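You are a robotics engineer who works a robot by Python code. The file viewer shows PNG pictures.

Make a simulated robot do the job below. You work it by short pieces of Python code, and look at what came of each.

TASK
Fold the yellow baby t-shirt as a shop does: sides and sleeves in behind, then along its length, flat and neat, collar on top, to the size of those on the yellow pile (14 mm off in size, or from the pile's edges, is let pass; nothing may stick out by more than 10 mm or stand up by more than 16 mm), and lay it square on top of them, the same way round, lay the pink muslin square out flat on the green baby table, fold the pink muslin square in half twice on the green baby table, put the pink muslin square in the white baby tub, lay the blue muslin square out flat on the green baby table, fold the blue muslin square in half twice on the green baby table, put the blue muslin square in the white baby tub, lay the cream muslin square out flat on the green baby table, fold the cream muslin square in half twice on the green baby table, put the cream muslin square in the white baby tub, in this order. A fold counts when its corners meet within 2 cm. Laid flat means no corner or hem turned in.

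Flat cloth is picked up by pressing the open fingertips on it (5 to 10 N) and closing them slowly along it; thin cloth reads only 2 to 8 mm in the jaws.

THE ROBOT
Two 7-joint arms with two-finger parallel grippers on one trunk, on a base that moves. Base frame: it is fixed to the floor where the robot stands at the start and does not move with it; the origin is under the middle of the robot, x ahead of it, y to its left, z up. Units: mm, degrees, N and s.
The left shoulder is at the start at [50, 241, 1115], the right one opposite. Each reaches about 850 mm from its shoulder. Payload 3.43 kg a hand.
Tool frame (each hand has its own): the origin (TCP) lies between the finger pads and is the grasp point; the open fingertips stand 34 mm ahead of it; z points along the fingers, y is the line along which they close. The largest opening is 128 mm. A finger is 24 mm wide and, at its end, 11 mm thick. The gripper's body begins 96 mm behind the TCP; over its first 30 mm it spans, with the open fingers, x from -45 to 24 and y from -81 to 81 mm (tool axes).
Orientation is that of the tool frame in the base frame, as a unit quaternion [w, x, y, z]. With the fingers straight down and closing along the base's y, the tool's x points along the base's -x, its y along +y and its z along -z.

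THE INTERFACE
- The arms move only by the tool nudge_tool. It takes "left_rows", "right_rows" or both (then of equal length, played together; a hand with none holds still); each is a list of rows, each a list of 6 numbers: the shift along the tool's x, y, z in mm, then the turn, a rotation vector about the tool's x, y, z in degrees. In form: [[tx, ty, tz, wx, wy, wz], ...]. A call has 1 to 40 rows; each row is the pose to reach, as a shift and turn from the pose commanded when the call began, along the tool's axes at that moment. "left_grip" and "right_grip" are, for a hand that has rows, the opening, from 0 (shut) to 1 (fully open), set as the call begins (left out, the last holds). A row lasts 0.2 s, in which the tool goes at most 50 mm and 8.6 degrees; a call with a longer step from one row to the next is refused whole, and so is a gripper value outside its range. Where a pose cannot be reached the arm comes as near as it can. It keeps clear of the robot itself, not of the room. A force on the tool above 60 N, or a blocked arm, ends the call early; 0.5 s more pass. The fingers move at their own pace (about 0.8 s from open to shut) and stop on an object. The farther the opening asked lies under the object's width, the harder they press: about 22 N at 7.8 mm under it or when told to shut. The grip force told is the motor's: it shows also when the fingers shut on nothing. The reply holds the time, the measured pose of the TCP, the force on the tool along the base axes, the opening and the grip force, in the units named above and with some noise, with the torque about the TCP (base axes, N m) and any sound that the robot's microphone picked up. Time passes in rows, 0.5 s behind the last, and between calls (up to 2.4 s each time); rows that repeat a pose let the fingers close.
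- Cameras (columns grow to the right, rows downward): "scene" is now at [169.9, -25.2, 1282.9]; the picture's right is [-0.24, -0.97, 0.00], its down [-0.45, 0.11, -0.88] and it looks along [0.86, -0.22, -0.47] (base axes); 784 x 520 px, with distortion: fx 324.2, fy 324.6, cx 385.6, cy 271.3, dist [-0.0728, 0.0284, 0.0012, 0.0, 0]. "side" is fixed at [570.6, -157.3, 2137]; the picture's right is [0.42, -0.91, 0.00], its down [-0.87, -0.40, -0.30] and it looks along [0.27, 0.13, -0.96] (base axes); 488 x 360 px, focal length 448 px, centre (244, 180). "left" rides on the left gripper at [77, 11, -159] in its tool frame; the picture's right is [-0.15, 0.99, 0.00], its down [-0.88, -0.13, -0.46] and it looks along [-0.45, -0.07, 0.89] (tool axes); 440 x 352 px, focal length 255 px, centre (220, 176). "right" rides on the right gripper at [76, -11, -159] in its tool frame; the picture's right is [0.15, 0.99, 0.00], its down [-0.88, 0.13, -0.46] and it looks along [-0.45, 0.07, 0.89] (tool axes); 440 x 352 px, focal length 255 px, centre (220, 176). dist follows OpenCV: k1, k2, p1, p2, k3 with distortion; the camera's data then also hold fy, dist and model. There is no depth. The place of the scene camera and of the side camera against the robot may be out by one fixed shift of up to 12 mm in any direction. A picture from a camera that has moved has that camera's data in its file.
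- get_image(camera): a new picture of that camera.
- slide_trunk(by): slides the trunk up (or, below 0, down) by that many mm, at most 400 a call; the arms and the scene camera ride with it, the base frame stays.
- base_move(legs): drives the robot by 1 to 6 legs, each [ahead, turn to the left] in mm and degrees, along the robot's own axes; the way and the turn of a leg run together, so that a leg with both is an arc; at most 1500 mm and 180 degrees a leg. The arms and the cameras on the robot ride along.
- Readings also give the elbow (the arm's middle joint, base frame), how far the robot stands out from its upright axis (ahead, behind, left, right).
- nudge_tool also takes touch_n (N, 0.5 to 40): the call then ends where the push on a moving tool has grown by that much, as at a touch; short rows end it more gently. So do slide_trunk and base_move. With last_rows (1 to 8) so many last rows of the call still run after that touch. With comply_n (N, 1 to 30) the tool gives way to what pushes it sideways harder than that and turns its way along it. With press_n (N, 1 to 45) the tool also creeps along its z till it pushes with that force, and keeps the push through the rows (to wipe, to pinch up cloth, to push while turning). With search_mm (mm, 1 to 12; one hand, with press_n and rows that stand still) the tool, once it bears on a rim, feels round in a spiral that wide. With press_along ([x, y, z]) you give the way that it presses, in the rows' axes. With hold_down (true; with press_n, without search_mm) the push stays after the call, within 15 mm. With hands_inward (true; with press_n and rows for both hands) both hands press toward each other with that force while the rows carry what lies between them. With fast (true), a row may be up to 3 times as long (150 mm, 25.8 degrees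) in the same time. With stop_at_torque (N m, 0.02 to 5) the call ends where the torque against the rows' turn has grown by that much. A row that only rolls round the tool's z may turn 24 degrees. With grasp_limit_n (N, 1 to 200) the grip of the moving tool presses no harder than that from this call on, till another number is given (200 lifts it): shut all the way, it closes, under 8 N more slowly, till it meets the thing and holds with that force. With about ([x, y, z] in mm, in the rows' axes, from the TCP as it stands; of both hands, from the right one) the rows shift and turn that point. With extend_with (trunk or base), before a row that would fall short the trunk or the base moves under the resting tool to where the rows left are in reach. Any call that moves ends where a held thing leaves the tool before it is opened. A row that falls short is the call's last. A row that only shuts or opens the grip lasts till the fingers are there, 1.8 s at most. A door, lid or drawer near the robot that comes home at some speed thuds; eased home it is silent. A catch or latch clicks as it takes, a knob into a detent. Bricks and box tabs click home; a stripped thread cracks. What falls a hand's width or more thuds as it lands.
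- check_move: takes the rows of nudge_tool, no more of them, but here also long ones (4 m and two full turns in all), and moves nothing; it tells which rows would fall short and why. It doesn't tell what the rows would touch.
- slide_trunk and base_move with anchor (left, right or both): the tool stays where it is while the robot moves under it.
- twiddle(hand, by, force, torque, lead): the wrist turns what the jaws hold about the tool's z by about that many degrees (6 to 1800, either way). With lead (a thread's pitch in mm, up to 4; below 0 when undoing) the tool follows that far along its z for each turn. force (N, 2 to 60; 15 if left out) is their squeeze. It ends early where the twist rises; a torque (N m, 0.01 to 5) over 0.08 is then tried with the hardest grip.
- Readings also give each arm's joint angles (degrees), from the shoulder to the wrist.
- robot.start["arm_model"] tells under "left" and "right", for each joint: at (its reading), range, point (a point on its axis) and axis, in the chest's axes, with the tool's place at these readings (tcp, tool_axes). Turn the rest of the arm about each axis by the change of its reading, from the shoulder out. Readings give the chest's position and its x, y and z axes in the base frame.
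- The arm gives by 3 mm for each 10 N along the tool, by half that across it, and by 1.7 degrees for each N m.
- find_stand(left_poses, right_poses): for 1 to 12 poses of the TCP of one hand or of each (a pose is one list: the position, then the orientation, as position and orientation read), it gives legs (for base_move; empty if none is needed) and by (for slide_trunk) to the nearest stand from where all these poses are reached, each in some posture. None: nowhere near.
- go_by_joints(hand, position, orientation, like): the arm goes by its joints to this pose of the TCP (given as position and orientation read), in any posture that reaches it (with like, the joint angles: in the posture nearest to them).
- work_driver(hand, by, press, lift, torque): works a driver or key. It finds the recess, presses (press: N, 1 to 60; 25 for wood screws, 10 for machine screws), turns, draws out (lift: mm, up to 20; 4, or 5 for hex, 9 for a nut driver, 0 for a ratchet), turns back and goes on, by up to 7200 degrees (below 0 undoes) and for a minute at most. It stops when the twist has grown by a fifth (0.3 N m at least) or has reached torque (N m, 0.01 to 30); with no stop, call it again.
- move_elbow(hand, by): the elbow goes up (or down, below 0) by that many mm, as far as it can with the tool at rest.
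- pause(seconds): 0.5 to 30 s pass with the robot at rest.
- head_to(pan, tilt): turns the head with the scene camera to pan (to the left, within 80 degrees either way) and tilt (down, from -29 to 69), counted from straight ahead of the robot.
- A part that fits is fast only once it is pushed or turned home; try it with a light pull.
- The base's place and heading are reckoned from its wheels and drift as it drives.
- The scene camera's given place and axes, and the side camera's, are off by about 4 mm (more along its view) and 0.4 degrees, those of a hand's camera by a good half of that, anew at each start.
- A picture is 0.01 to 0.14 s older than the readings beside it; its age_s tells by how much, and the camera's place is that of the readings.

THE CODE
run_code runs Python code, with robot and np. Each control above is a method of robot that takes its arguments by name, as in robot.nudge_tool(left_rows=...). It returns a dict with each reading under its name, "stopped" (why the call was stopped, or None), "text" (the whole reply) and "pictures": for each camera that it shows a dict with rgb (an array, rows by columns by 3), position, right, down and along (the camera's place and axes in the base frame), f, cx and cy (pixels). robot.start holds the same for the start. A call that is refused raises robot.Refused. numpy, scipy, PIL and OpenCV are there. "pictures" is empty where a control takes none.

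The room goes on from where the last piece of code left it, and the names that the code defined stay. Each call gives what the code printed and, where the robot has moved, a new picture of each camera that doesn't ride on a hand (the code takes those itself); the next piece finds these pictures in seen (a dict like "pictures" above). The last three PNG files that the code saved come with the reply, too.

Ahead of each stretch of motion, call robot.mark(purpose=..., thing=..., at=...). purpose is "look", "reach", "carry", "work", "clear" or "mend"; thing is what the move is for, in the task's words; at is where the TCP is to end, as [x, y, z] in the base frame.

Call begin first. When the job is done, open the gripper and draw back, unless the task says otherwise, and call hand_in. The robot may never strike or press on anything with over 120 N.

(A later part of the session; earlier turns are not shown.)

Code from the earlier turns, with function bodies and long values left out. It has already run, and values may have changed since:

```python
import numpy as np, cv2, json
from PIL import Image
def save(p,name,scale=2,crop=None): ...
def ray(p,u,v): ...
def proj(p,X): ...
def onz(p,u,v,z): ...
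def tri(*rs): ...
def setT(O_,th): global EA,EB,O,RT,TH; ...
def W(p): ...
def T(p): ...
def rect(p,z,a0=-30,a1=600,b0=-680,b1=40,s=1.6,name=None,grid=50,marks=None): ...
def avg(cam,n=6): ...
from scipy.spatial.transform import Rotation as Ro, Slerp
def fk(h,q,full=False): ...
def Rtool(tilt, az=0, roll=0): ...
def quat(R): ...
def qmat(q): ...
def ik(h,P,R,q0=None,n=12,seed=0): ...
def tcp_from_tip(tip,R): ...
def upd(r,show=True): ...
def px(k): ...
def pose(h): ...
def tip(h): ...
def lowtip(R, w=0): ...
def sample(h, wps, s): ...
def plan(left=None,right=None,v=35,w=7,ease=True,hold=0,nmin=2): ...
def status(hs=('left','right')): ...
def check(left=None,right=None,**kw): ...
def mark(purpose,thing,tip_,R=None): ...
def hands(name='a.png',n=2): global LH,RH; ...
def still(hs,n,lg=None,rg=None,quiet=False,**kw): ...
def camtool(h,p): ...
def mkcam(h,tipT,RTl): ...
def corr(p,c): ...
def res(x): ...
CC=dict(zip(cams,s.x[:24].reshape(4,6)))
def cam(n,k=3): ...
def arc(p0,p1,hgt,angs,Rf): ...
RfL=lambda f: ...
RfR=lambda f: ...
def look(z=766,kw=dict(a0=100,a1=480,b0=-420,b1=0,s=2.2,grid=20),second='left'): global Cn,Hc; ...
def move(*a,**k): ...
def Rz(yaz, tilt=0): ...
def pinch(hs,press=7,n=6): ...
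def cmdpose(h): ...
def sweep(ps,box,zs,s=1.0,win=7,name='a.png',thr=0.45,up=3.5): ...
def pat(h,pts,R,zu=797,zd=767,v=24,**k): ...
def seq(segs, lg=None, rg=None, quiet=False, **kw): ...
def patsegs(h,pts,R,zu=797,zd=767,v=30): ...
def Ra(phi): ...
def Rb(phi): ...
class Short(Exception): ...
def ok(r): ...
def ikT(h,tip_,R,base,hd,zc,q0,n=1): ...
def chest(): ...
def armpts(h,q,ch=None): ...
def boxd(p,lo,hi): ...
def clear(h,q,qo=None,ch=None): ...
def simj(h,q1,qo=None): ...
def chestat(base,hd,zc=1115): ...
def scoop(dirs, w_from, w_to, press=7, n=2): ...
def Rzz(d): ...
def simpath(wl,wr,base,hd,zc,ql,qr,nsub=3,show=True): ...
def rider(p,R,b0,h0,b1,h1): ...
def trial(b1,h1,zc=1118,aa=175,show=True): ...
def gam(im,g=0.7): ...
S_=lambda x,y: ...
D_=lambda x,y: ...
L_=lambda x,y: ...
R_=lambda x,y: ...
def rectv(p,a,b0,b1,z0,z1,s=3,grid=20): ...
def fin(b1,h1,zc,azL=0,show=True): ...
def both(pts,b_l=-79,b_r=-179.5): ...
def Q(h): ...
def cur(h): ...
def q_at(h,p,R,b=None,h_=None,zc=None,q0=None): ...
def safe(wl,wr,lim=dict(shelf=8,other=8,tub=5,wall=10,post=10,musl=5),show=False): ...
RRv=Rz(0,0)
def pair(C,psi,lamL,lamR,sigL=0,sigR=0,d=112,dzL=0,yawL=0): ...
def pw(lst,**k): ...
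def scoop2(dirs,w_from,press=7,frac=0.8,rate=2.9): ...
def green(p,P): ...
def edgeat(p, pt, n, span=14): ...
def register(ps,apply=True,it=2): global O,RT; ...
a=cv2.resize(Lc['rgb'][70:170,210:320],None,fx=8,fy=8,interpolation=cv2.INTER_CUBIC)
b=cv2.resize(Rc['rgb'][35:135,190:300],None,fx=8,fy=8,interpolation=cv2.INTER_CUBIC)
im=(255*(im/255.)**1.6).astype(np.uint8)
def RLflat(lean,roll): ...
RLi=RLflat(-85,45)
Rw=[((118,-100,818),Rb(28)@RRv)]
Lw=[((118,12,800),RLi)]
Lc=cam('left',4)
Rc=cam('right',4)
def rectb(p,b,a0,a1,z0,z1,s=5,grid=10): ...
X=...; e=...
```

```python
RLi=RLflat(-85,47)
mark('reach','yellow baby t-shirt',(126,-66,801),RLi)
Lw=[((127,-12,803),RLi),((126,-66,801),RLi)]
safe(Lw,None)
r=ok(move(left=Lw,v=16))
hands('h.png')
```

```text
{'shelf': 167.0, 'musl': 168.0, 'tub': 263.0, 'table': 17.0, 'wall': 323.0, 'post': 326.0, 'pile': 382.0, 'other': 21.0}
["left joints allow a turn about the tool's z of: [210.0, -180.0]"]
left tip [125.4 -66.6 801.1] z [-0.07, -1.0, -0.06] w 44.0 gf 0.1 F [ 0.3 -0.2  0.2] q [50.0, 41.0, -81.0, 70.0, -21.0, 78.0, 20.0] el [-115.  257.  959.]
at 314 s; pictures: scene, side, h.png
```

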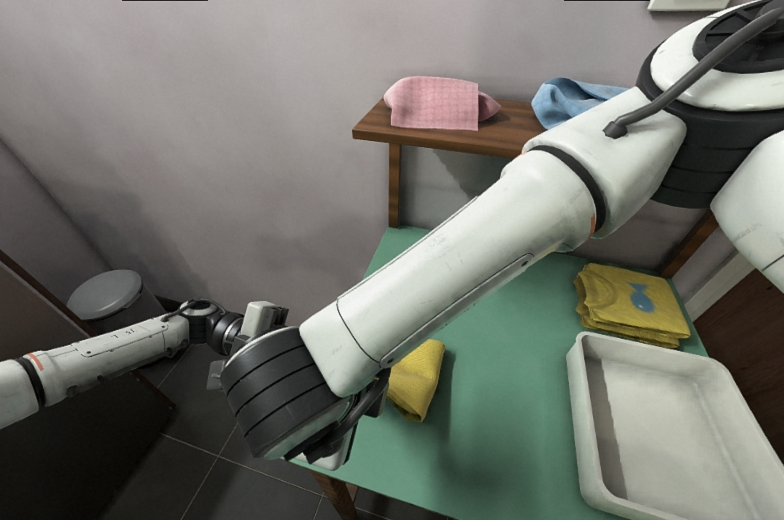

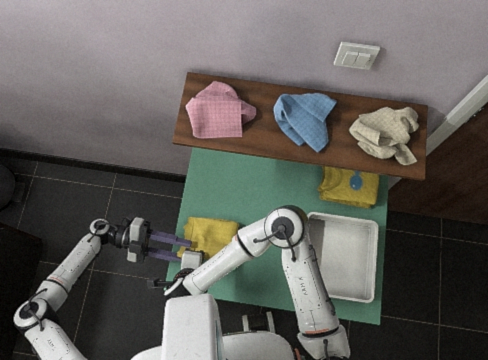

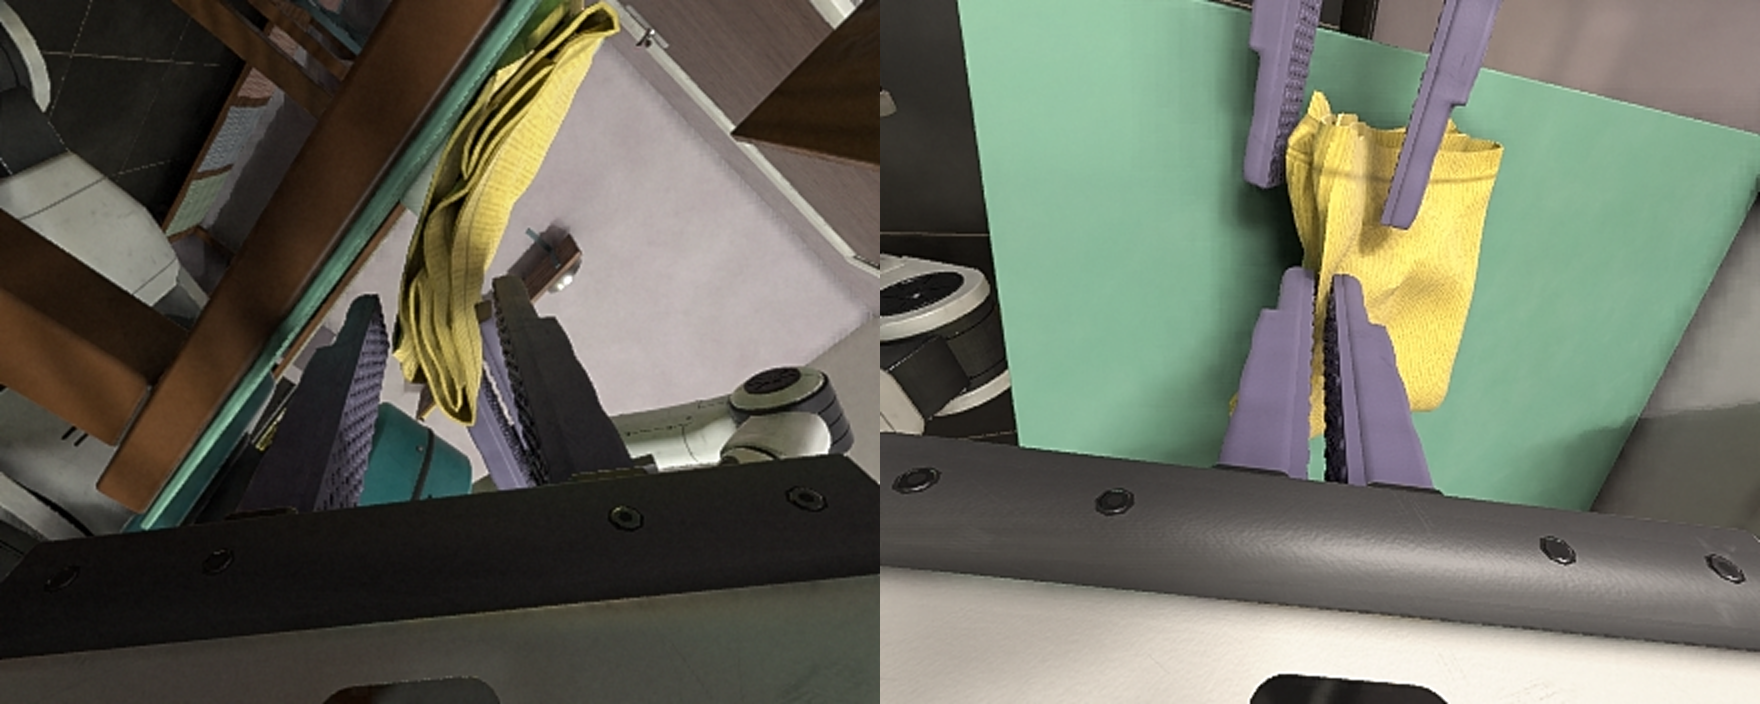

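```python
RL0=RLflat(-85,0); RRt=Rb(22)@RRv
mark('clear','yellow baby t-shirt',(92,-102,815),RRt)
Lw=[((118,-66,801),RLflat(-85,25)),((111,-66,800),RL0)]; Rw=[((113,-100,797),Rb(26)@RRv),((110,-100,779),RRt)]
safe(Lw,Rw)
r=ok(move(Lw,Rw,v=14,w=8,quiet=True))
s1=[((110,-100,778),RRt)]; s2=[((90,-102,778),RRt)]; s3=[((88,-106,800),RRt),((125,-112,835),Rb(8)@RRv)]
safe(None,s1+s2+s3)
r=ok(seq([dict(right=s1),dict(right=s2,v=12),dict(right=s3,v=28)],rg=18))
hands('h.png'); Lc=corr(LH,CC['left']); Rc=corr(RH,CC['right'])
Image.fromarray(rectb(Lc,-40,60,260,745,845,s=7)).save('a.png')
```

```text
{'shelf': 139.0, 'musl': 151.0, 'tub': 252.0, 'table': 10.0, 'wall': 322.0, 'post': 323.0, 'pile': 348.0, 'other': 21.0}
["left joints allow a turn about the tool's z of: [170.0, -230.0]", "right joints allow a turn about the tool's z of: [150.0, -220.0]"]
{'shelf': 138.0, 'musl': 145.0, 'tub': 252.0, 'table': 9.0, 'wall': 319.0, 'post': 339.0, 'pile': 347.0, 'other': 24.0}
t 320.0 rows 13
right tip [ 123.5 -112.1  834.8] z [0.13, 0.0, -0.99] w 18.0 gf 0.0 F [-1.1 -0.4  0. ] q [101.0, 10.0, -103.0, 109.0, -90.0, 79.0, 25.0] el [ 187. -388. 1172.]
at 320 s; pictures: scene, side, h.png, a.png
```

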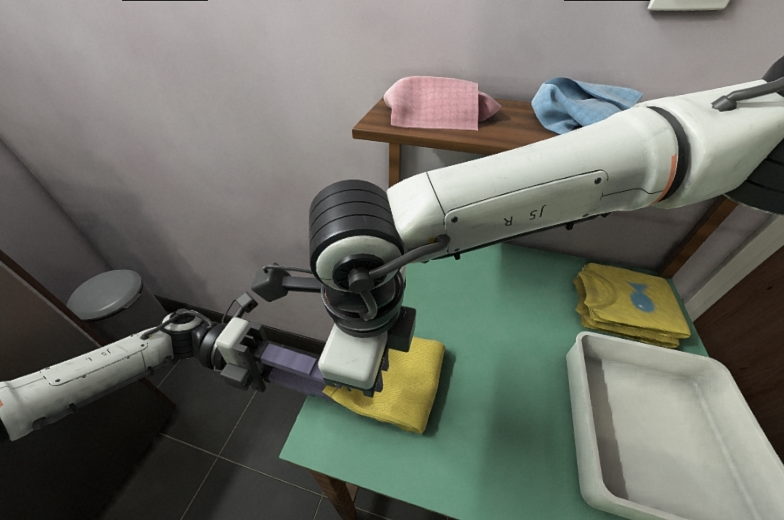

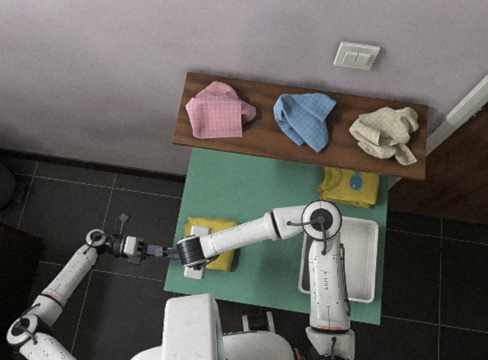

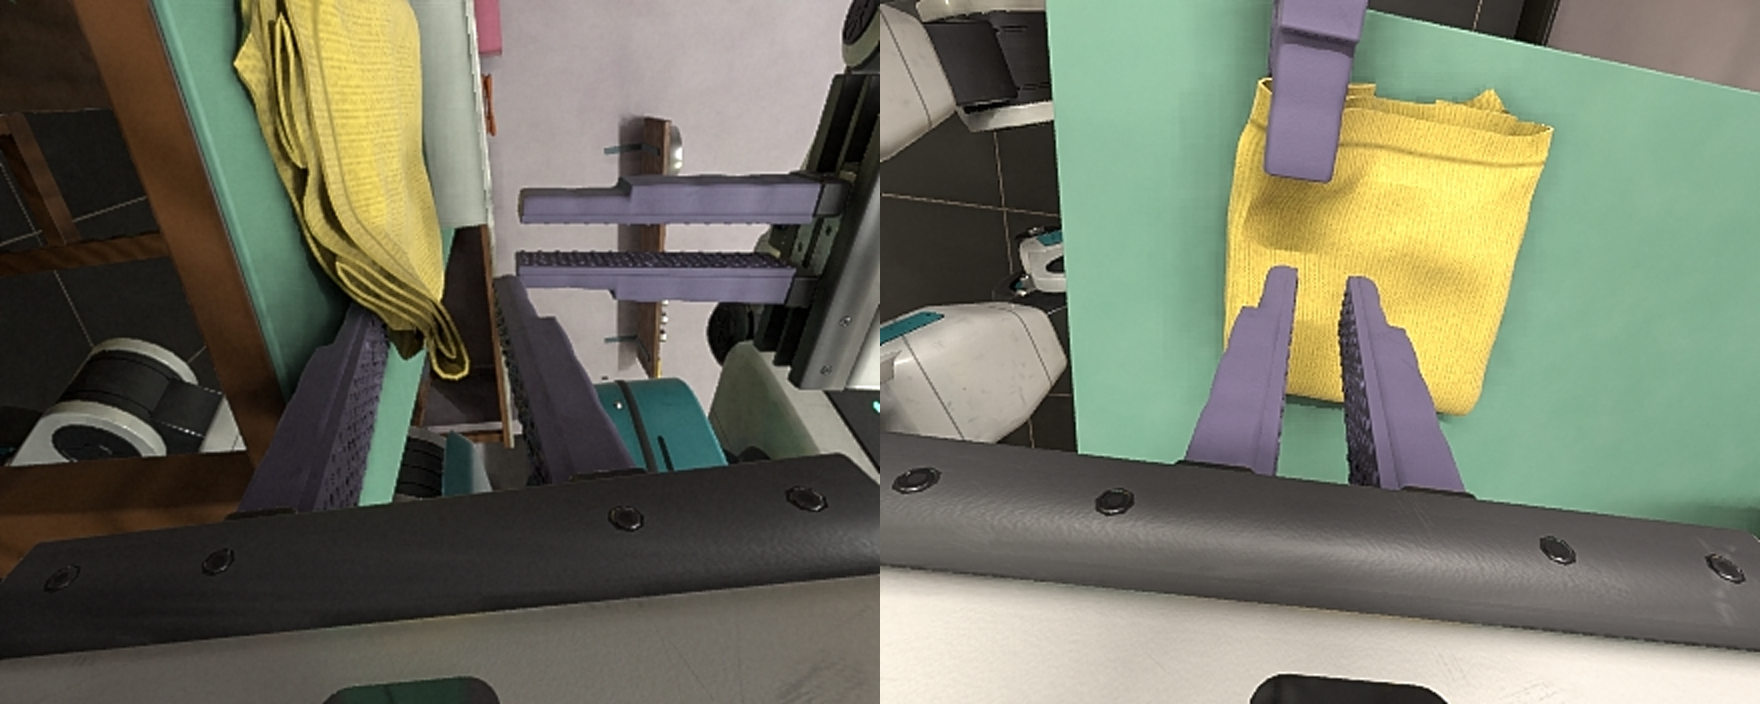

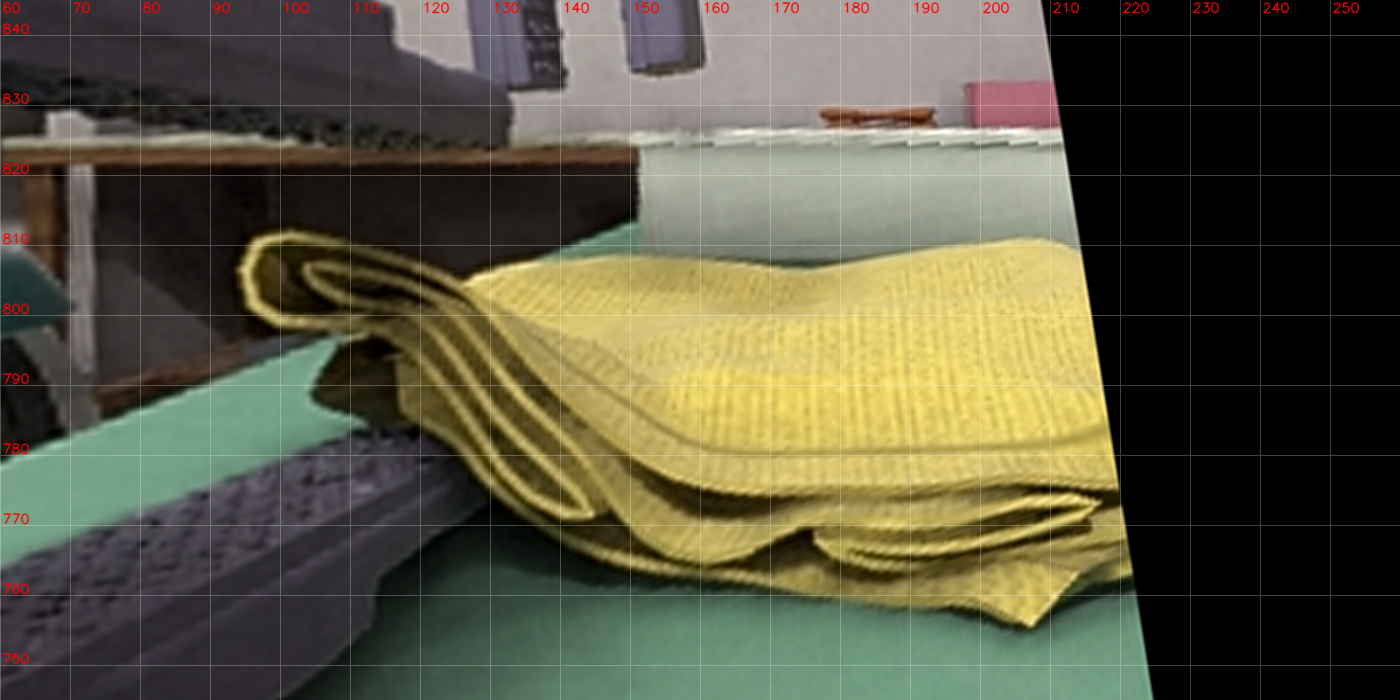

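```python
RRf=Rb(-11)@RRv
mark('reach','yellow baby t-shirt',(226,-72,800),RRf)
Lw=[((115,-66,797),RL0),((115,-66,787),RL0)]; Rw=[((170,-92,828),Rb(-2)@RRv),((224,-72,808),RRf)]
safe(Lw,Rw)
r=ok(move(Lw,Rw,lg=0,rg=30,v=25,w=7))
hands('h.png'); Lc=corr(LH,CC['left']); Rc=corr(RH,CC['right']); Cn=cam('scene',2)
kw=dict(a0=60,a1=270,b0=-230,b1=0,s=3,grid=20)
Image.fromarray(np.hstack([rect(p,770,**kw) for p in (Cn,Rc)])).save('a.png')
```

```text
{'shelf': 24.0, 'musl': 49.0, 'tub': 239.0, 'table': 5.0, 'wall': 229.0, 'post': 205.0, 'pile': 314.0, 'other': 24.0}
["left joints allow a turn about the tool's z of: [160.0, -230.0]", "right joints allow a turn about the tool's z of: [190.0, -150.0]"]
left tip [114.9 -66.1 786.6] z [-0.01, -1.0, -0.09] w 6.8 gf 13.1 F [0.  0.  1.1] q [41.0, 44.0, -70.0, 75.0, -28.0, 74.0, -24.0] el [-149.  260.  940.]
right tip [222.5 -73.1 806.6] z [-0.2, -0.01, -0.98] w 30.0 gf 0.1 F [-0.3  0.5  1. ] q [90.0, 4.0, -99.0, 64.0, -75.0, 85.0, -16.0] el [ 185. -355. 1111.]
at 322 s; pictures: scene, side, h.png, a.png
```

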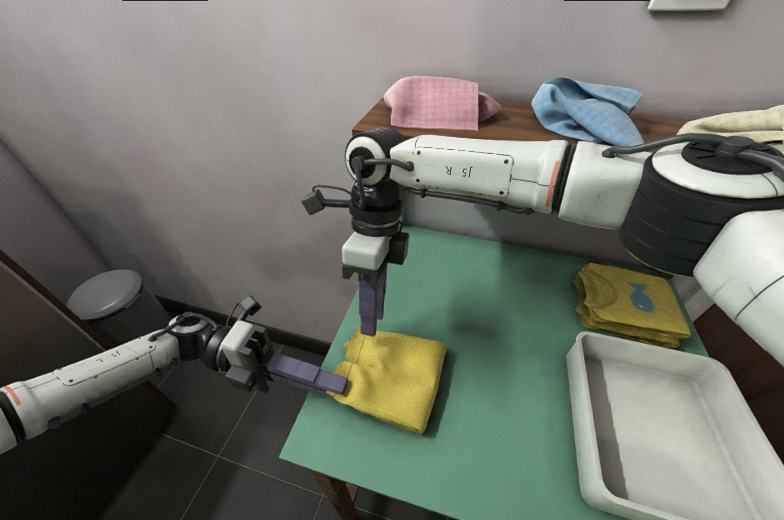

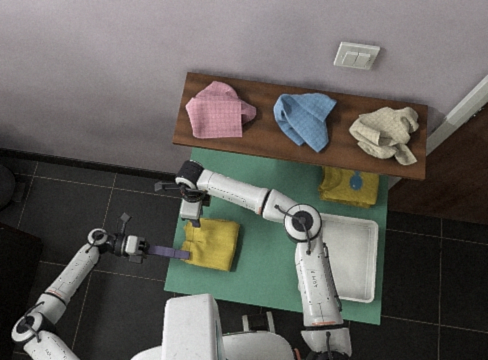

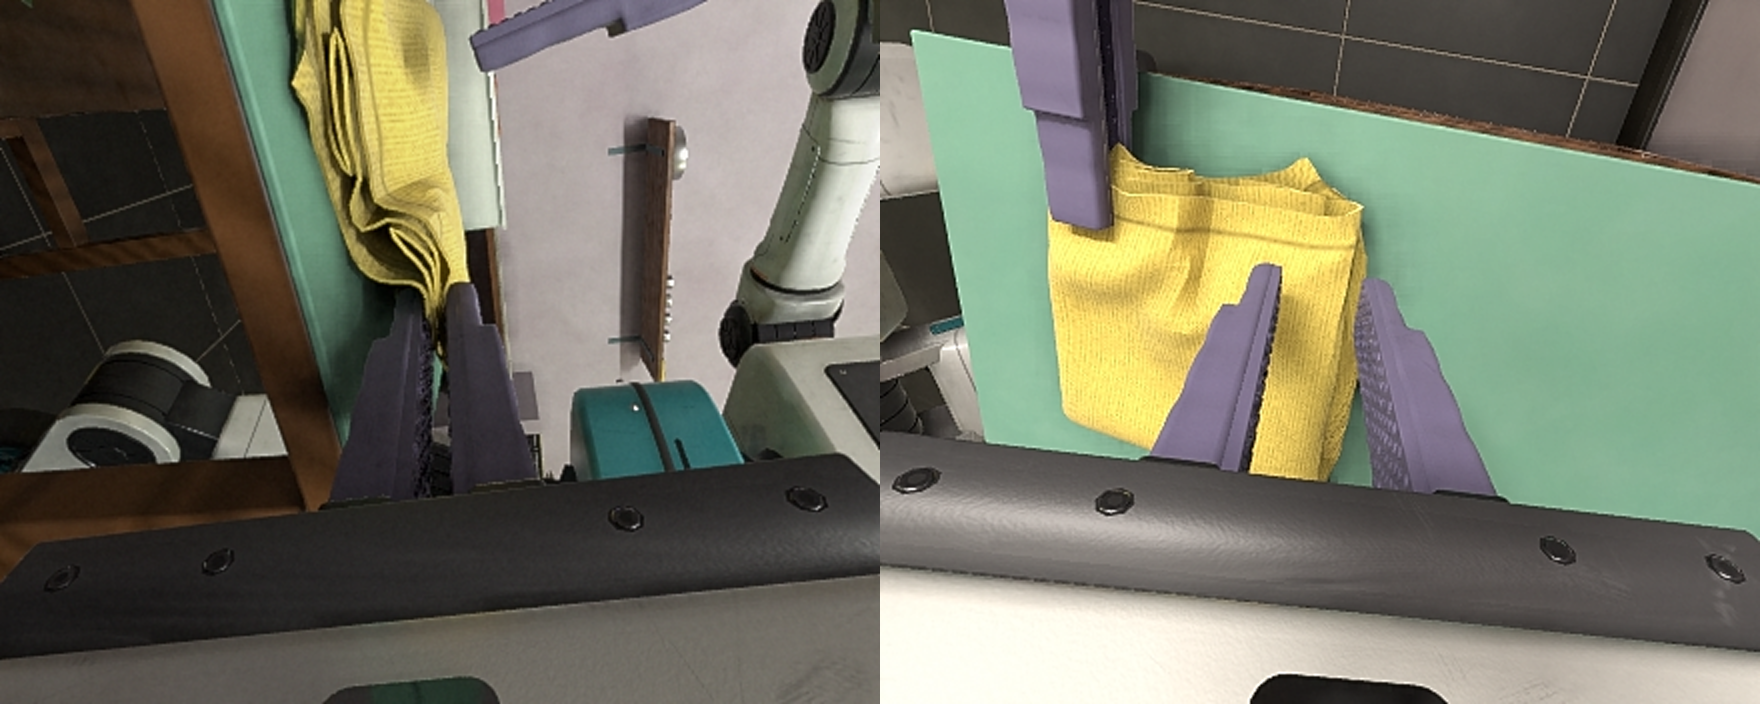

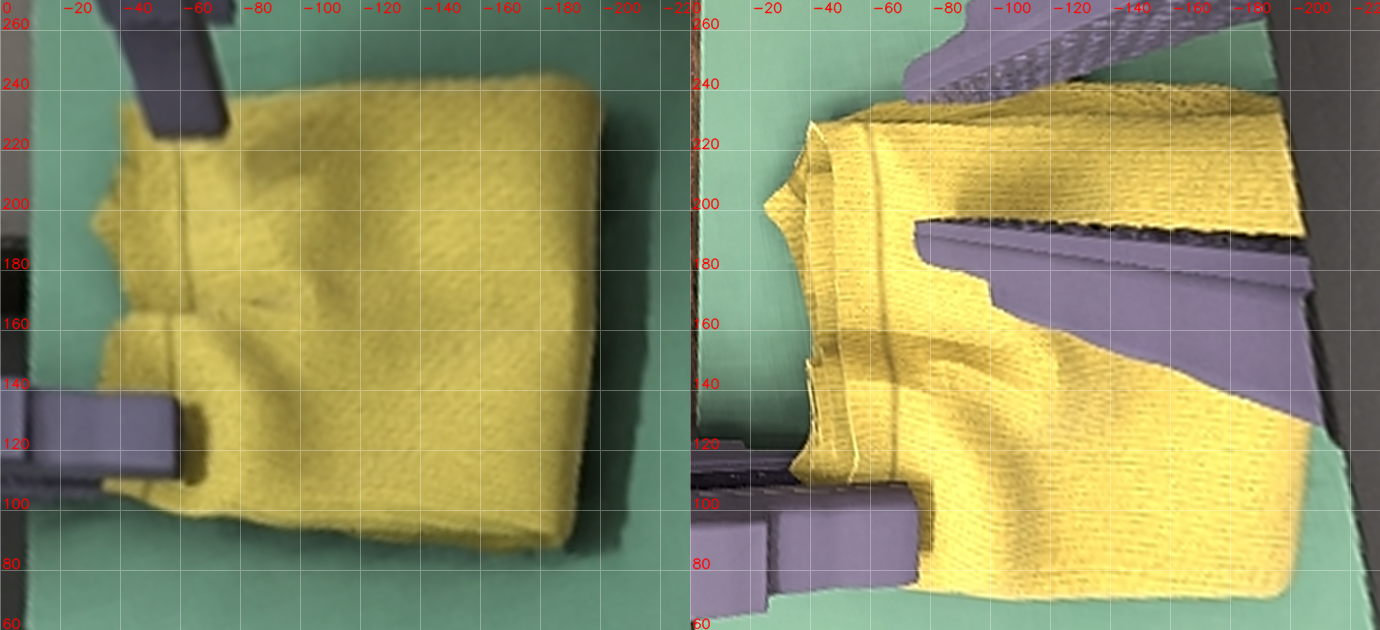

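```python
mark('reach','yellow baby t-shirt',(225.5,-72,767),RRf)
Lw=[((106,-66,783),RL0),((103,-66,782),RL0)]; Rw=[((225.5,-72,790),RRf),((225.5,-72,771),RRf)]
safe(Lw,Rw)
r=ok(move(Lw,Rw,lg=0,v=14,grasp_limit_n=200))
still(['right'],4,press_n=7,quiet=True); status(['right'])
hands('h.png')
```

```text
{'shelf': 23.0, 'musl': 48.0, 'tub': 215.0, 'table': 0.0, 'wall': 228.0, 'post': 204.0, 'pile': 292.0, 'other': 77.0}
["left joints allow a turn about the tool's z of: [160.0, -230.0]", "right joints allow a turn about the tool's z of: [190.0, -150.0]"]
left tip [102.7 -66.2 781.5] z [-0.0, -1.0, -0.09] w 6.8 gf 13.1 F [ 1.3  0.1 -0.1] q [40.0, 45.0, -72.0, 77.0, -27.0, 73.0, -25.0] el [-156.  264.  943.]
right tip [225.4 -71.5 770.8] z [-0.2, 0.0, -0.98] w 30.0 gf 0.1 F [-2.2  1.   1.8] q [86.0, 3.0, -100.0, 62.0, -77.0, 82.0, -17.0] el [ 183. -352. 1092.]
['left_mean force: [1.1, 0.54, 0.03]', 'right_mean force: [-1.46, -0.21, 2.26]']
right tip [224.9 -70.9 765.7] z [-0.2, 0.0, -0.98] w 30.0 gf 0.3 F [-1.  -0.9  2.6] q [86.0, 3.0, -100.0, 62.0, -78.0, 82.0, -17.0] el [ 182. -351. 1089.]
at 324 s; pictures: scene, side, h.png
```

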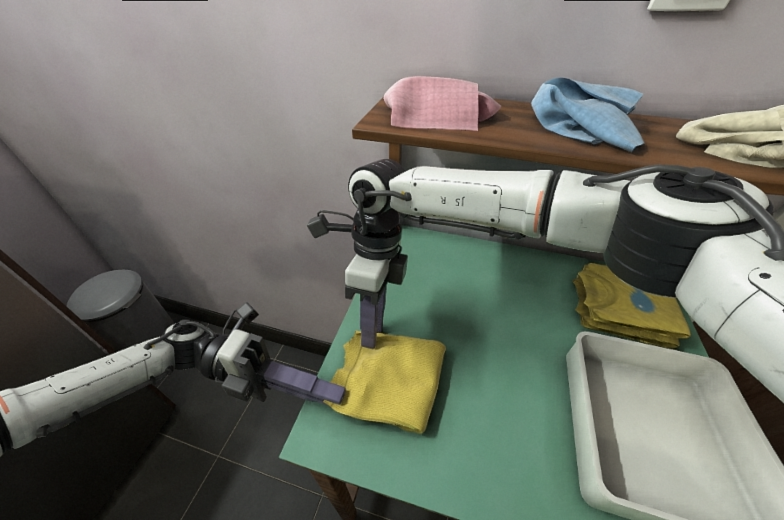

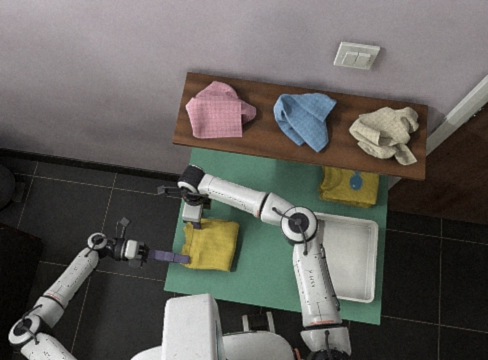

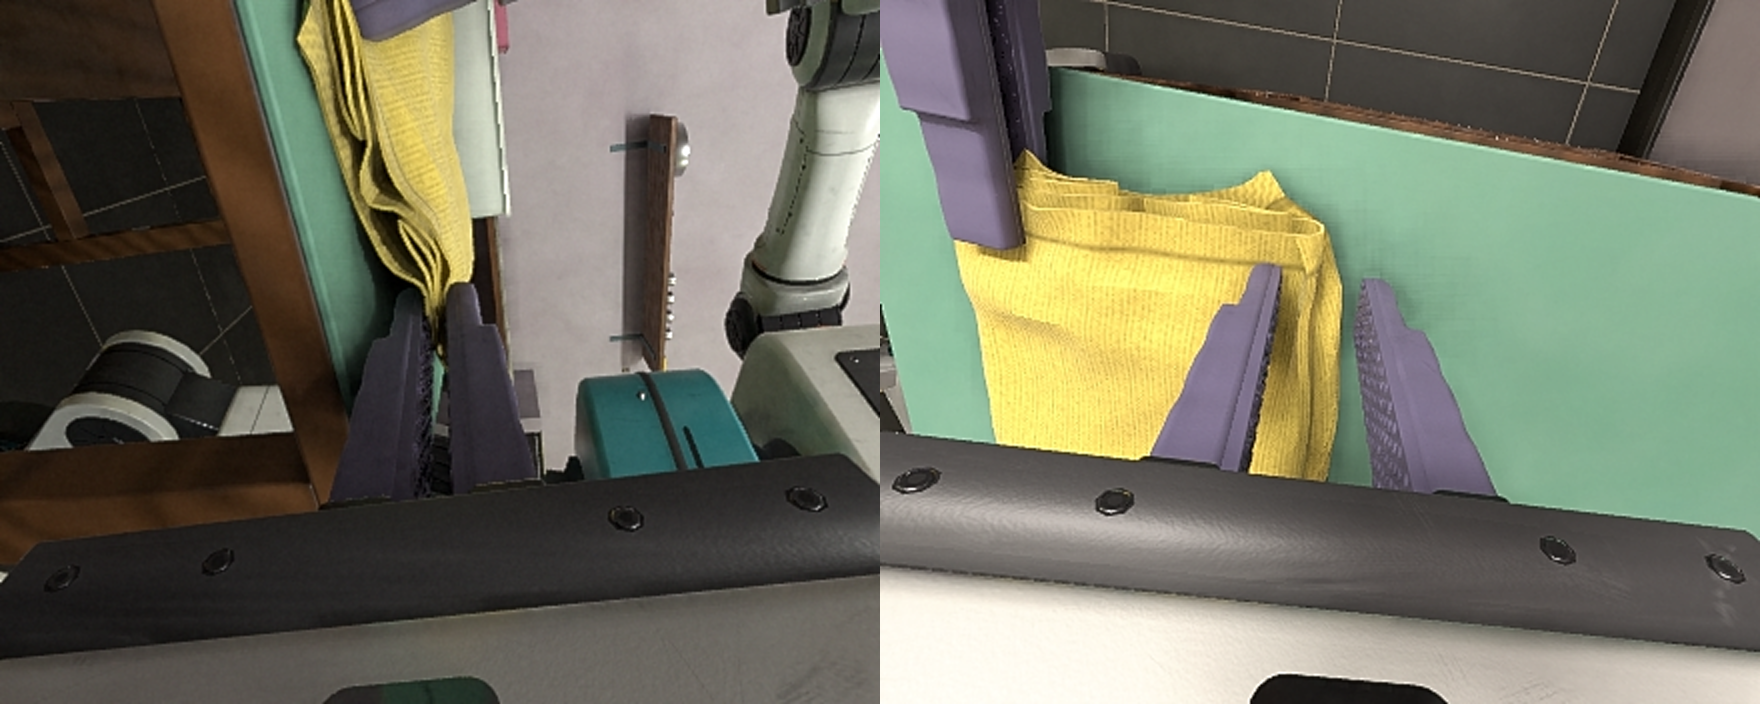

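```python
r=scoop2({'right':(-1,0,0)},30,press=7,frac=0.55)
hands('h.png')
```

```text
took 3.8
right tip [218.1 -71.1 766. ] z [-0.19, 0.01, -0.98] w 4.0 gf 21.8 F [2.3 0.3 6.3] q [86.0, 4.0, -101.0, 64.0, -78.0, 81.0, -15.0] el [ 184. -355. 1091.]
at 328 s; pictures: scene, side, h.png
```

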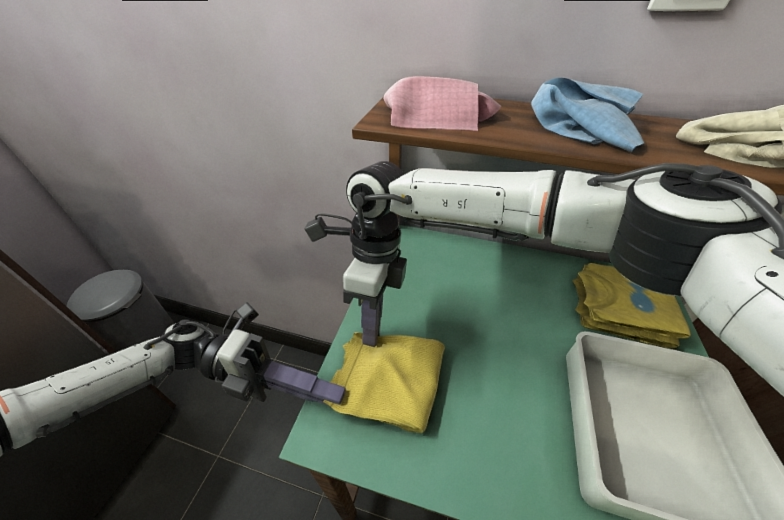

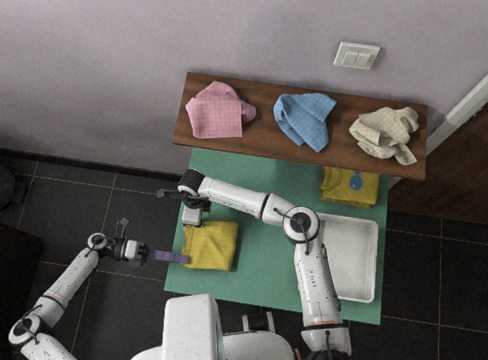

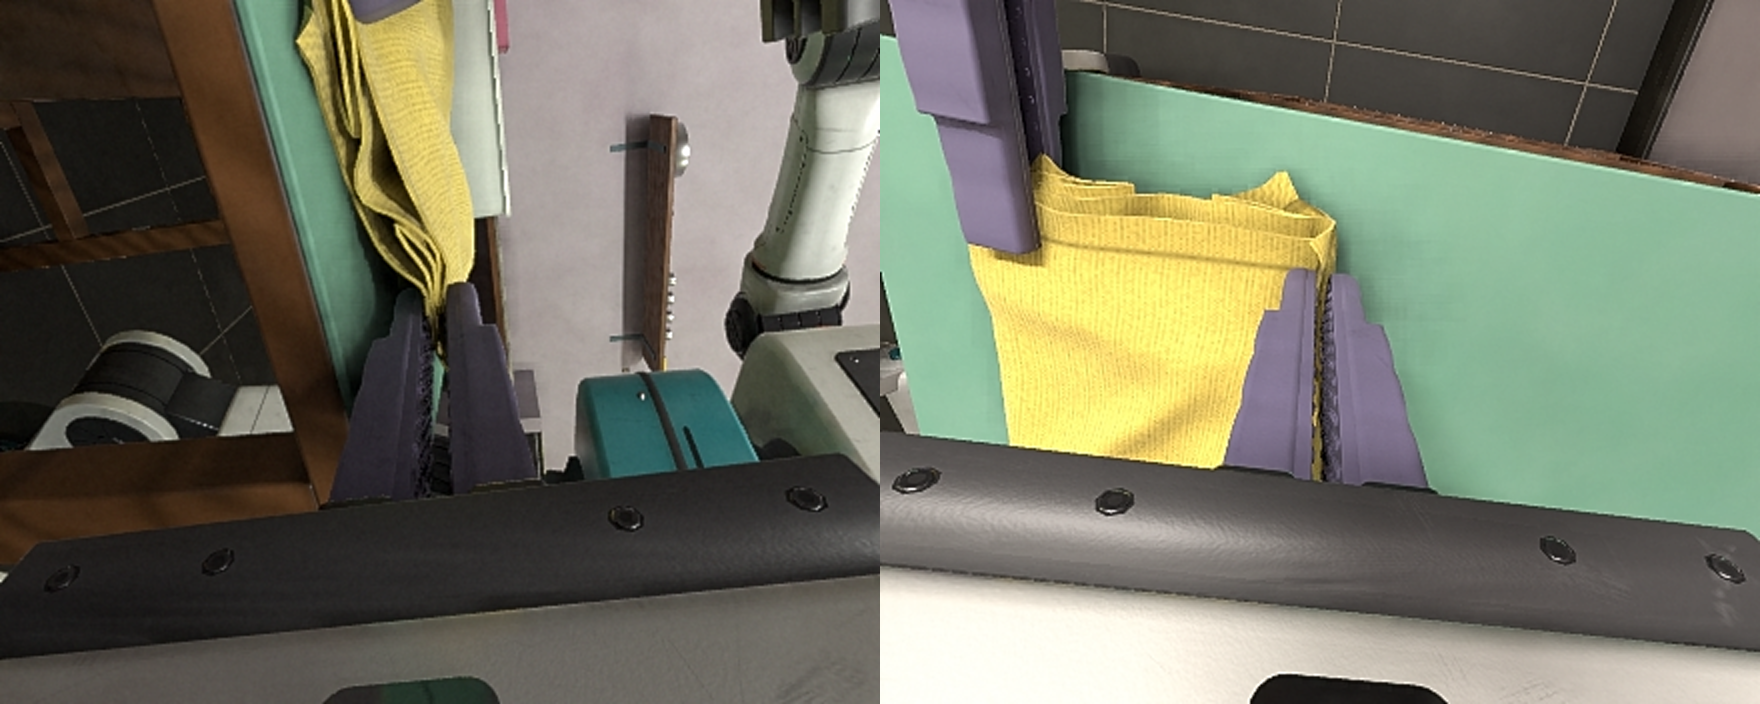

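```python
mark('carry','yellow baby t-shirt',(160,-72,800),RRf)
Lw=[((103,-68,800),RLflat(-65,0))]; Rw=[((217,-73,797),Ra(8)@Rb(-11)@RRv)]
safe(Lw,Rw)
r=ok(move(Lw,Rw,v=12,w=6))
hands('h.png'); Cn=cam('scene',2); save(Cn,'s.png',5,(290,290,460,450))
```

```text
{'shelf': 31.0, 'musl': 57.0, 'tub': 211.0, 'table': 0.0, 'wall': 236.0, 'post': 212.0, 'pile': 286.0, 'other': 84.0}
["left joints allow a turn about the tool's z of: [180.0, -210.0]", "right joints allow a turn about the tool's z of: [190.0, -160.0]"]
left tip [103.  -67.6 800. ] z [0.0, -0.91, -0.42] w 6.8 gf 13.2 F [ 0.1 -0.5 -0.8] q [53.0, 54.0, -78.0, 98.0, -44.0, 58.0, -3.0] el [-159.  297. 1000.]
right tip [214.7 -72.7 795. ] z [-0.19, 0.13, -0.97] w 4.0 gf 21.6 F [-1.3 -0.2  1.1] q [88.0, 11.0, -97.0, 75.0, -78.0, 77.0, -14.0] el [ 193. -397. 1101.]
at 330 s; pictures: scene, side, h.png, s.png
```

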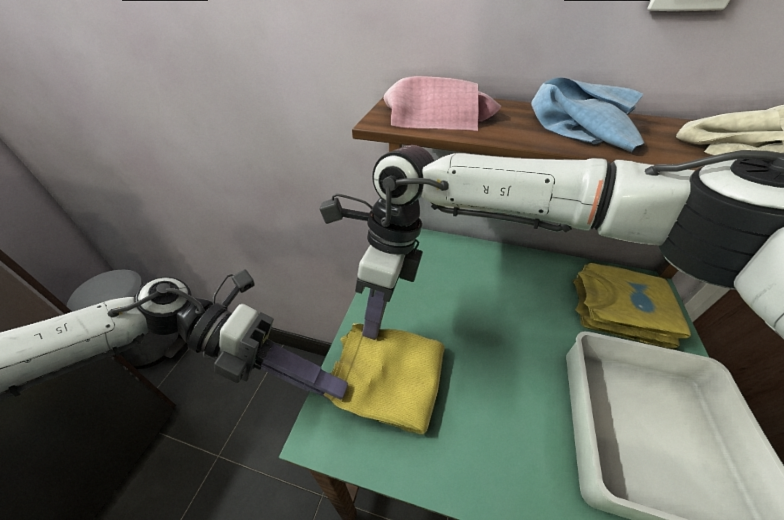

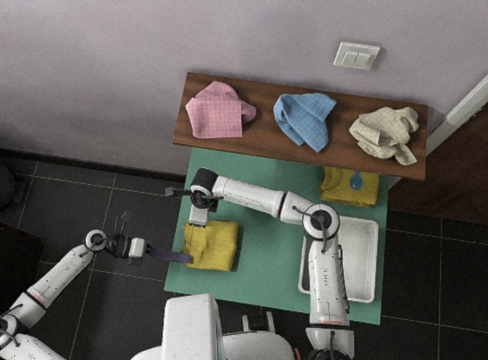

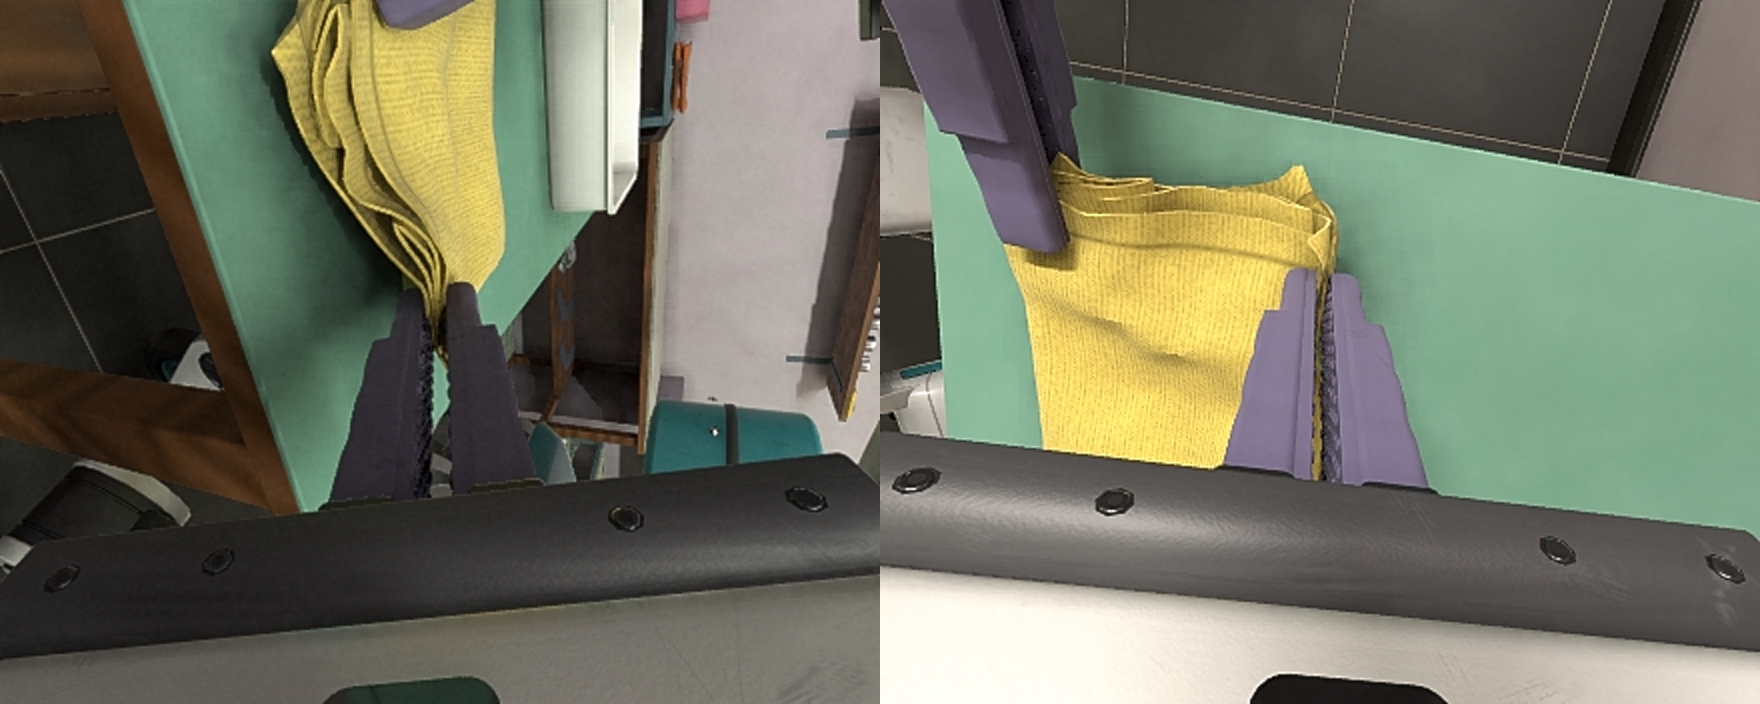

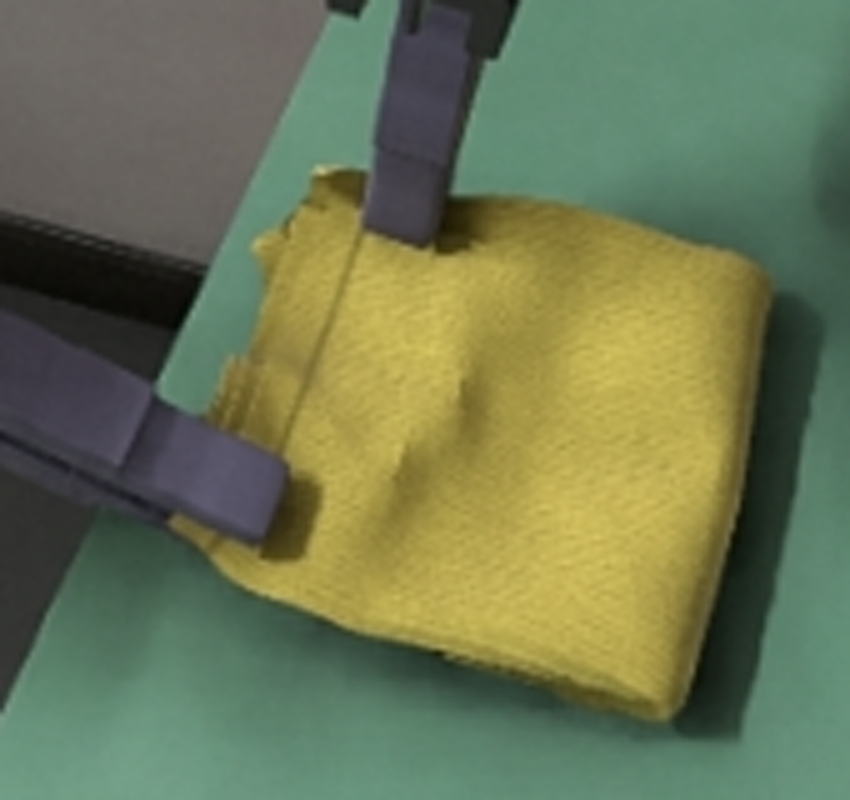

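```python
X,e=tri(ray(corr(LH,CC['left']),273/2,52/2),ray(corr(RH,CC['right']),(1299-880)/2,166/2)); print('far collar tip',T(X),e)
DW=115.
def pk(C,psi,phi,ell,phr,gam_,yawL=0):
    M=Rzz(psi); F=M@Ra(phi); C=np.array(C,float); w,u,n=F.T
    lam=ell-phi+90   # bend at the left pinch; >0: wrist on the hem side
    off=n*12*np.sin(np.radians(lam))+u*(5-6*(1-np.cos(np.radians(lam))))
    return (C-w*DW/2+off, Rzz(yawL)@M@Ra(ell)@Rz(270,0)), (C+w*DW/2, M@Ra(phr)@Rb(-gam_)@Rz(0,0))
def pks(lst):
    o=[pk(*x) for x in lst]; return [a for a,b in o],[b for a,b in o]
c,A=chest(); base=(c[0],c[1]); hd=np.degrees(np.arctan2(A[1,0],A[0,0])); zc=c[2]
LIFT=[((159,-95,840),0,50,-45,28,11),((159,-135,895),0,80,-25,45,12),((165,-110,935),-10,90,-12,52,14),((175,-50,965),-25,90,-5,55,16)]
wl,wr=pks(LIFT)
ql,qr=simpath([cur('left')]+wl,[cur('right')]+wr,base,hd,zc,Q('left'),Q('right'))
H1=-35
pl=rider(*wl[-1],base,hd,base,H1); pr=rider(*wr[-1],base,hd,base,H1); print(pl[0],pr[0])
GO=[((225,-445,966),-110,90,35,70,40),((285,-480,965),-145,90,70,90,70,8),((360,-540,962),-170,90,86,105,98,14),((423,-598,940),-180,90,86,110,108,15),((423,-603,922),-180,92,84,112,110,15),((423,-530,872),-180,140,68,145,125,8),((423,-476,808),-180,180,50,180,135)]
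wl2,wr2=pks(GO)
for z_ in (zc,1040):
    print('chest',z_); simpath([pl]+wl2,[pr]+wr2,base,H1,z_,ql,qr)
```

```text
far collar tip [197.7 -22.7 786.8] [2.1 2.1]
0 0.0 e 0.0 0.0 [ 46  53 -68  98 -50  61   0] [ 87  11 -97  75 -78  77 -13] [33, 59, 218, 20, 238, 216, 285, 82]
0 1.0 e 0.0 0.0 [ 65  51 -75 114 -71  62  36] [ 81  32 -85  95 -80  66 -18] [32, 57, 198, 67, 237, 238, 257, 86]
1 1.0 e 0.0 0.0 [ 94  35 -88 117 -75  69  65] [ 72  49 -74 104 -70  60 -32] [28, 52, 178, 122, 232, 269, 242, 85]
2 1.0 e 0.0 0.0 [109  28 -95 110 -66  78  54] [ 69  52 -68 111 -74  52 -22] [40, 67, 172, 161, 245, 278, 262, 85]
3 1.0 e 0.0 0.0 [ 117   32 -100  106  -62   86   30] [ 73  47 -70 118 -96  45  10] [63, 91, 180, 190, 268, 280, 273, 85]
{'shelf': 28.0, 'musl': 52.0, 'tub': 172.0, 'table': 20.0, 'wall': 232.0, 'post': 216.0, 'pile': 242.0, 'other': 82.0}
[ 147.2 -371.2  970. ] [ 174. -483.  965.]
chest 1115.8999999999999
0 0.0 e 0.0 0.0 [ 117   32 -100  106  -62   86   30] [ 73  47 -70 118 -96  45  10] [123, 122, 125, 190, 268, 299, 229, 85]
0 1.0 e 0.0 0.0 [ 121   31 -106  124 -101   85   17] [  35   38  -41  121 -125   41   15] [114, 139, 123, 188, 276, 315, 206, 82]
1 1.0 e 10.7 0.0 [  70   54  -78  131 -164   66  -16] [  15   17  -25  115 -126   33  -25] [62, 90, 88, 143, 215, 241, 154, 96]
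2 1.0 e 0.0 0.0 [  29   27  -23   96 -130   27 -102] [  39   27  -45   96 -107   20  -41] [7, 30, 88, 68, 129, 262, 110, 104]
3 1.0 e 0.0 0.0 [  48   17  -24   56  -83   33 -157] [ 57  26 -62  74 -68  15 -74] [29, 51, 75, 118, 62, 238, 85, 100]
4 1.0 e 0.0 0.0 [  49   16  -25   54  -83   33 -158] [ 54  23 -57  70 -66  20 -82] [41, 63, 62, 106, 62, 242, 71, 99]
5 1.0 e 0.0 0.0 [  54   28  -37   55  -82   46 -149] [ 70  21 -80  73 -97  26 -62] [25, 47, 45, 90, 43, 179, 55, 93]
6 1.0 e 0.0 0.0 [  64   30  -52   42  -79   59 -153] [  80    5  -97   73 -132   46  -38] [-1, 23, 26, 32, 25, 156, 0, 89]
{'shelf': -1.0, 'musl': 23.0, 'tub': 26.0, 'table': 16.0, 'wall': 25.0, 'post': 156.0, 'pile': 0.0, 'other': 81.0}
chest 1040
0 0.0 e 0.0 0.0 [ 127   30 -100   98  -53   93   26] [ 85  47 -70 116 -87  50  12] [123, 124, 125, 190, 290, 301, 229, 85]
0 1.0 e 0.0 0.0 [ 130   31 -102  118  -90   88    9] [  54   43  -49  124 -121   42   28] [114, 133, 123, 188, 296, 310, 206, 82]
1 1.0 e 0.0 0.0 [  97   55  -93  132 -154   67   -8] [  25   17  -25  120 -133   42   -9] [58, 87, 88, 124, 216, 234, 151, 96]
2 1.0 e 0.0 0.0 [  39   32  -26  101 -135   34  -88] [  46   28  -42  101 -117   27  -24] [7, 30, 87, 30, 129, 251, 110, 104]
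3 1.0 e 0.0 0.0 [  57   25  -38   63  -83   28 -139] [ 69  30 -71  79 -79  13 -49] [29, 51, 75, 86, 62, 221, 85, 100]
4 1.0 e 0.0 0.0 [  58   25  -40   62  -83   28 -139] [ 66  28 -66  76 -71  18 -63] [41, 63, 62, 87, 62, 224, 71, 99]
5 1.0 e 0.0 0.0 [  62   34  -45   61  -81   46 -137] [ 78  22 -79  77 -97  32 -55] [25, 47, 45, 90, 43, 172, 55, 93]
6 1.0 e 0.0 0.0 [  72   34  -57   49  -78   62 -144] [  89    6  -96   77 -123   50  -40] [9, 31, 26, 32, 25, 151, 0, 89]
{'shelf': 0.0, 'musl': 30.0, 'tub': 26.0, 'table': 30.0, 'wall': 25.0, 'post': 151.0, 'pile': 0.0, 'other': 81.0}
at 330 s; pictures: none, as the robot has not moved
```

```python
GO=[((205,-430,966),-120,90,0,60,45),((225,-425,966),-165,90,15,70,85),((240,-430,964),-178,90,60,85,108),((300,-470,963),-180,90,86,92,118,8),((385,-545,960),-180,90,87,95,122,12),((423,-598,940),-180,90,86,98,124,12),((423,-603,922),-180,92,84,100,124,12),((423,-530,872),-180,140,72,142,128,6),((423,-476,809),-180,180,60,178,135)]
wl2,wr2=pks(GO)
for z_ in (1030,):
    print('chest',z_); simpath([pl]+wl2,[pr]+wr2,base,H1,z_,ql,qr)
```

```text
chest 1030
0 0.0 e 0.0 0.0 [ 128   30 -100   97  -52   93   26] [ 87  47 -70 116 -85  50  13] [123, 125, 125, 190, 293, 302, 229, 85]
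0 1.0 e 0.0 0.0 [ 127   27 -106   84  -58   96  -31] [  64   45  -54  131 -124   51   53] [53, 69, 122, 187, 249, 304, 201, 89]
1 1.0 e 0.0 0.0 [120  36 -97  88 -69  87 -77] [  12    6  -29  142 -160   59   20] [41, 52, 91, 152, 232, 267, 184, 101]
2 1.0 e 0.0 0.0 [ 75  66 -58 113 -80  49 -99] [  15   12  -27  134 -139   49   -4] [9, 34, 85, 136, 214, 218, 158, 99]
3 1.0 e 0.0 0.0 [  39   54  -32  107  -83   26 -119] [  41   30  -41  114 -111   31  -14] [6, 32, 89, 98, 169, 202, 145, 98]
4 1.0 e 0.0 0.0 [  52   37  -37   81  -84   29 -129] [ 61  28 -54  81 -61  31 -59] [12, 34, 90, 73, 93, 195, 105, 96]
5 1.0 e 0.0 0.0 [  58   23  -32   60  -82   35 -144] [ 68  21 -56  56 -46  44 -80] [29, 51, 82, 78, 55, 218, 85, 95]
6 1.0 e 0.0 0.0 [  58   22  -34   58  -82   35 -144] [ 67  20 -56  54 -47  45 -83] [41, 63, 71, 79, 55, 221, 71, 95]
7 1.0 e 0.0 0.0 [  58   31  -36   59  -81   50 -144] [ 79  21 -77  74 -87  36 -63] [43, 65, 49, 86, 40, 167, 55, 91]
8 1.0 e 0.0 0.0 [  62   34  -42   52  -78   61 -150] [  89    7  -95   77 -120   50  -41] [48, 70, 26, 32, 25, 134, 0, 90]
{'shelf': -2.0, 'musl': 25.0, 'tub': 26.0, 'table': 32.0, 'wall': 25.0, 'post': 134.0, 'pile': 0.0, 'other': 79.0}
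at 330 s; pictures: none, as the robot has not moved
```

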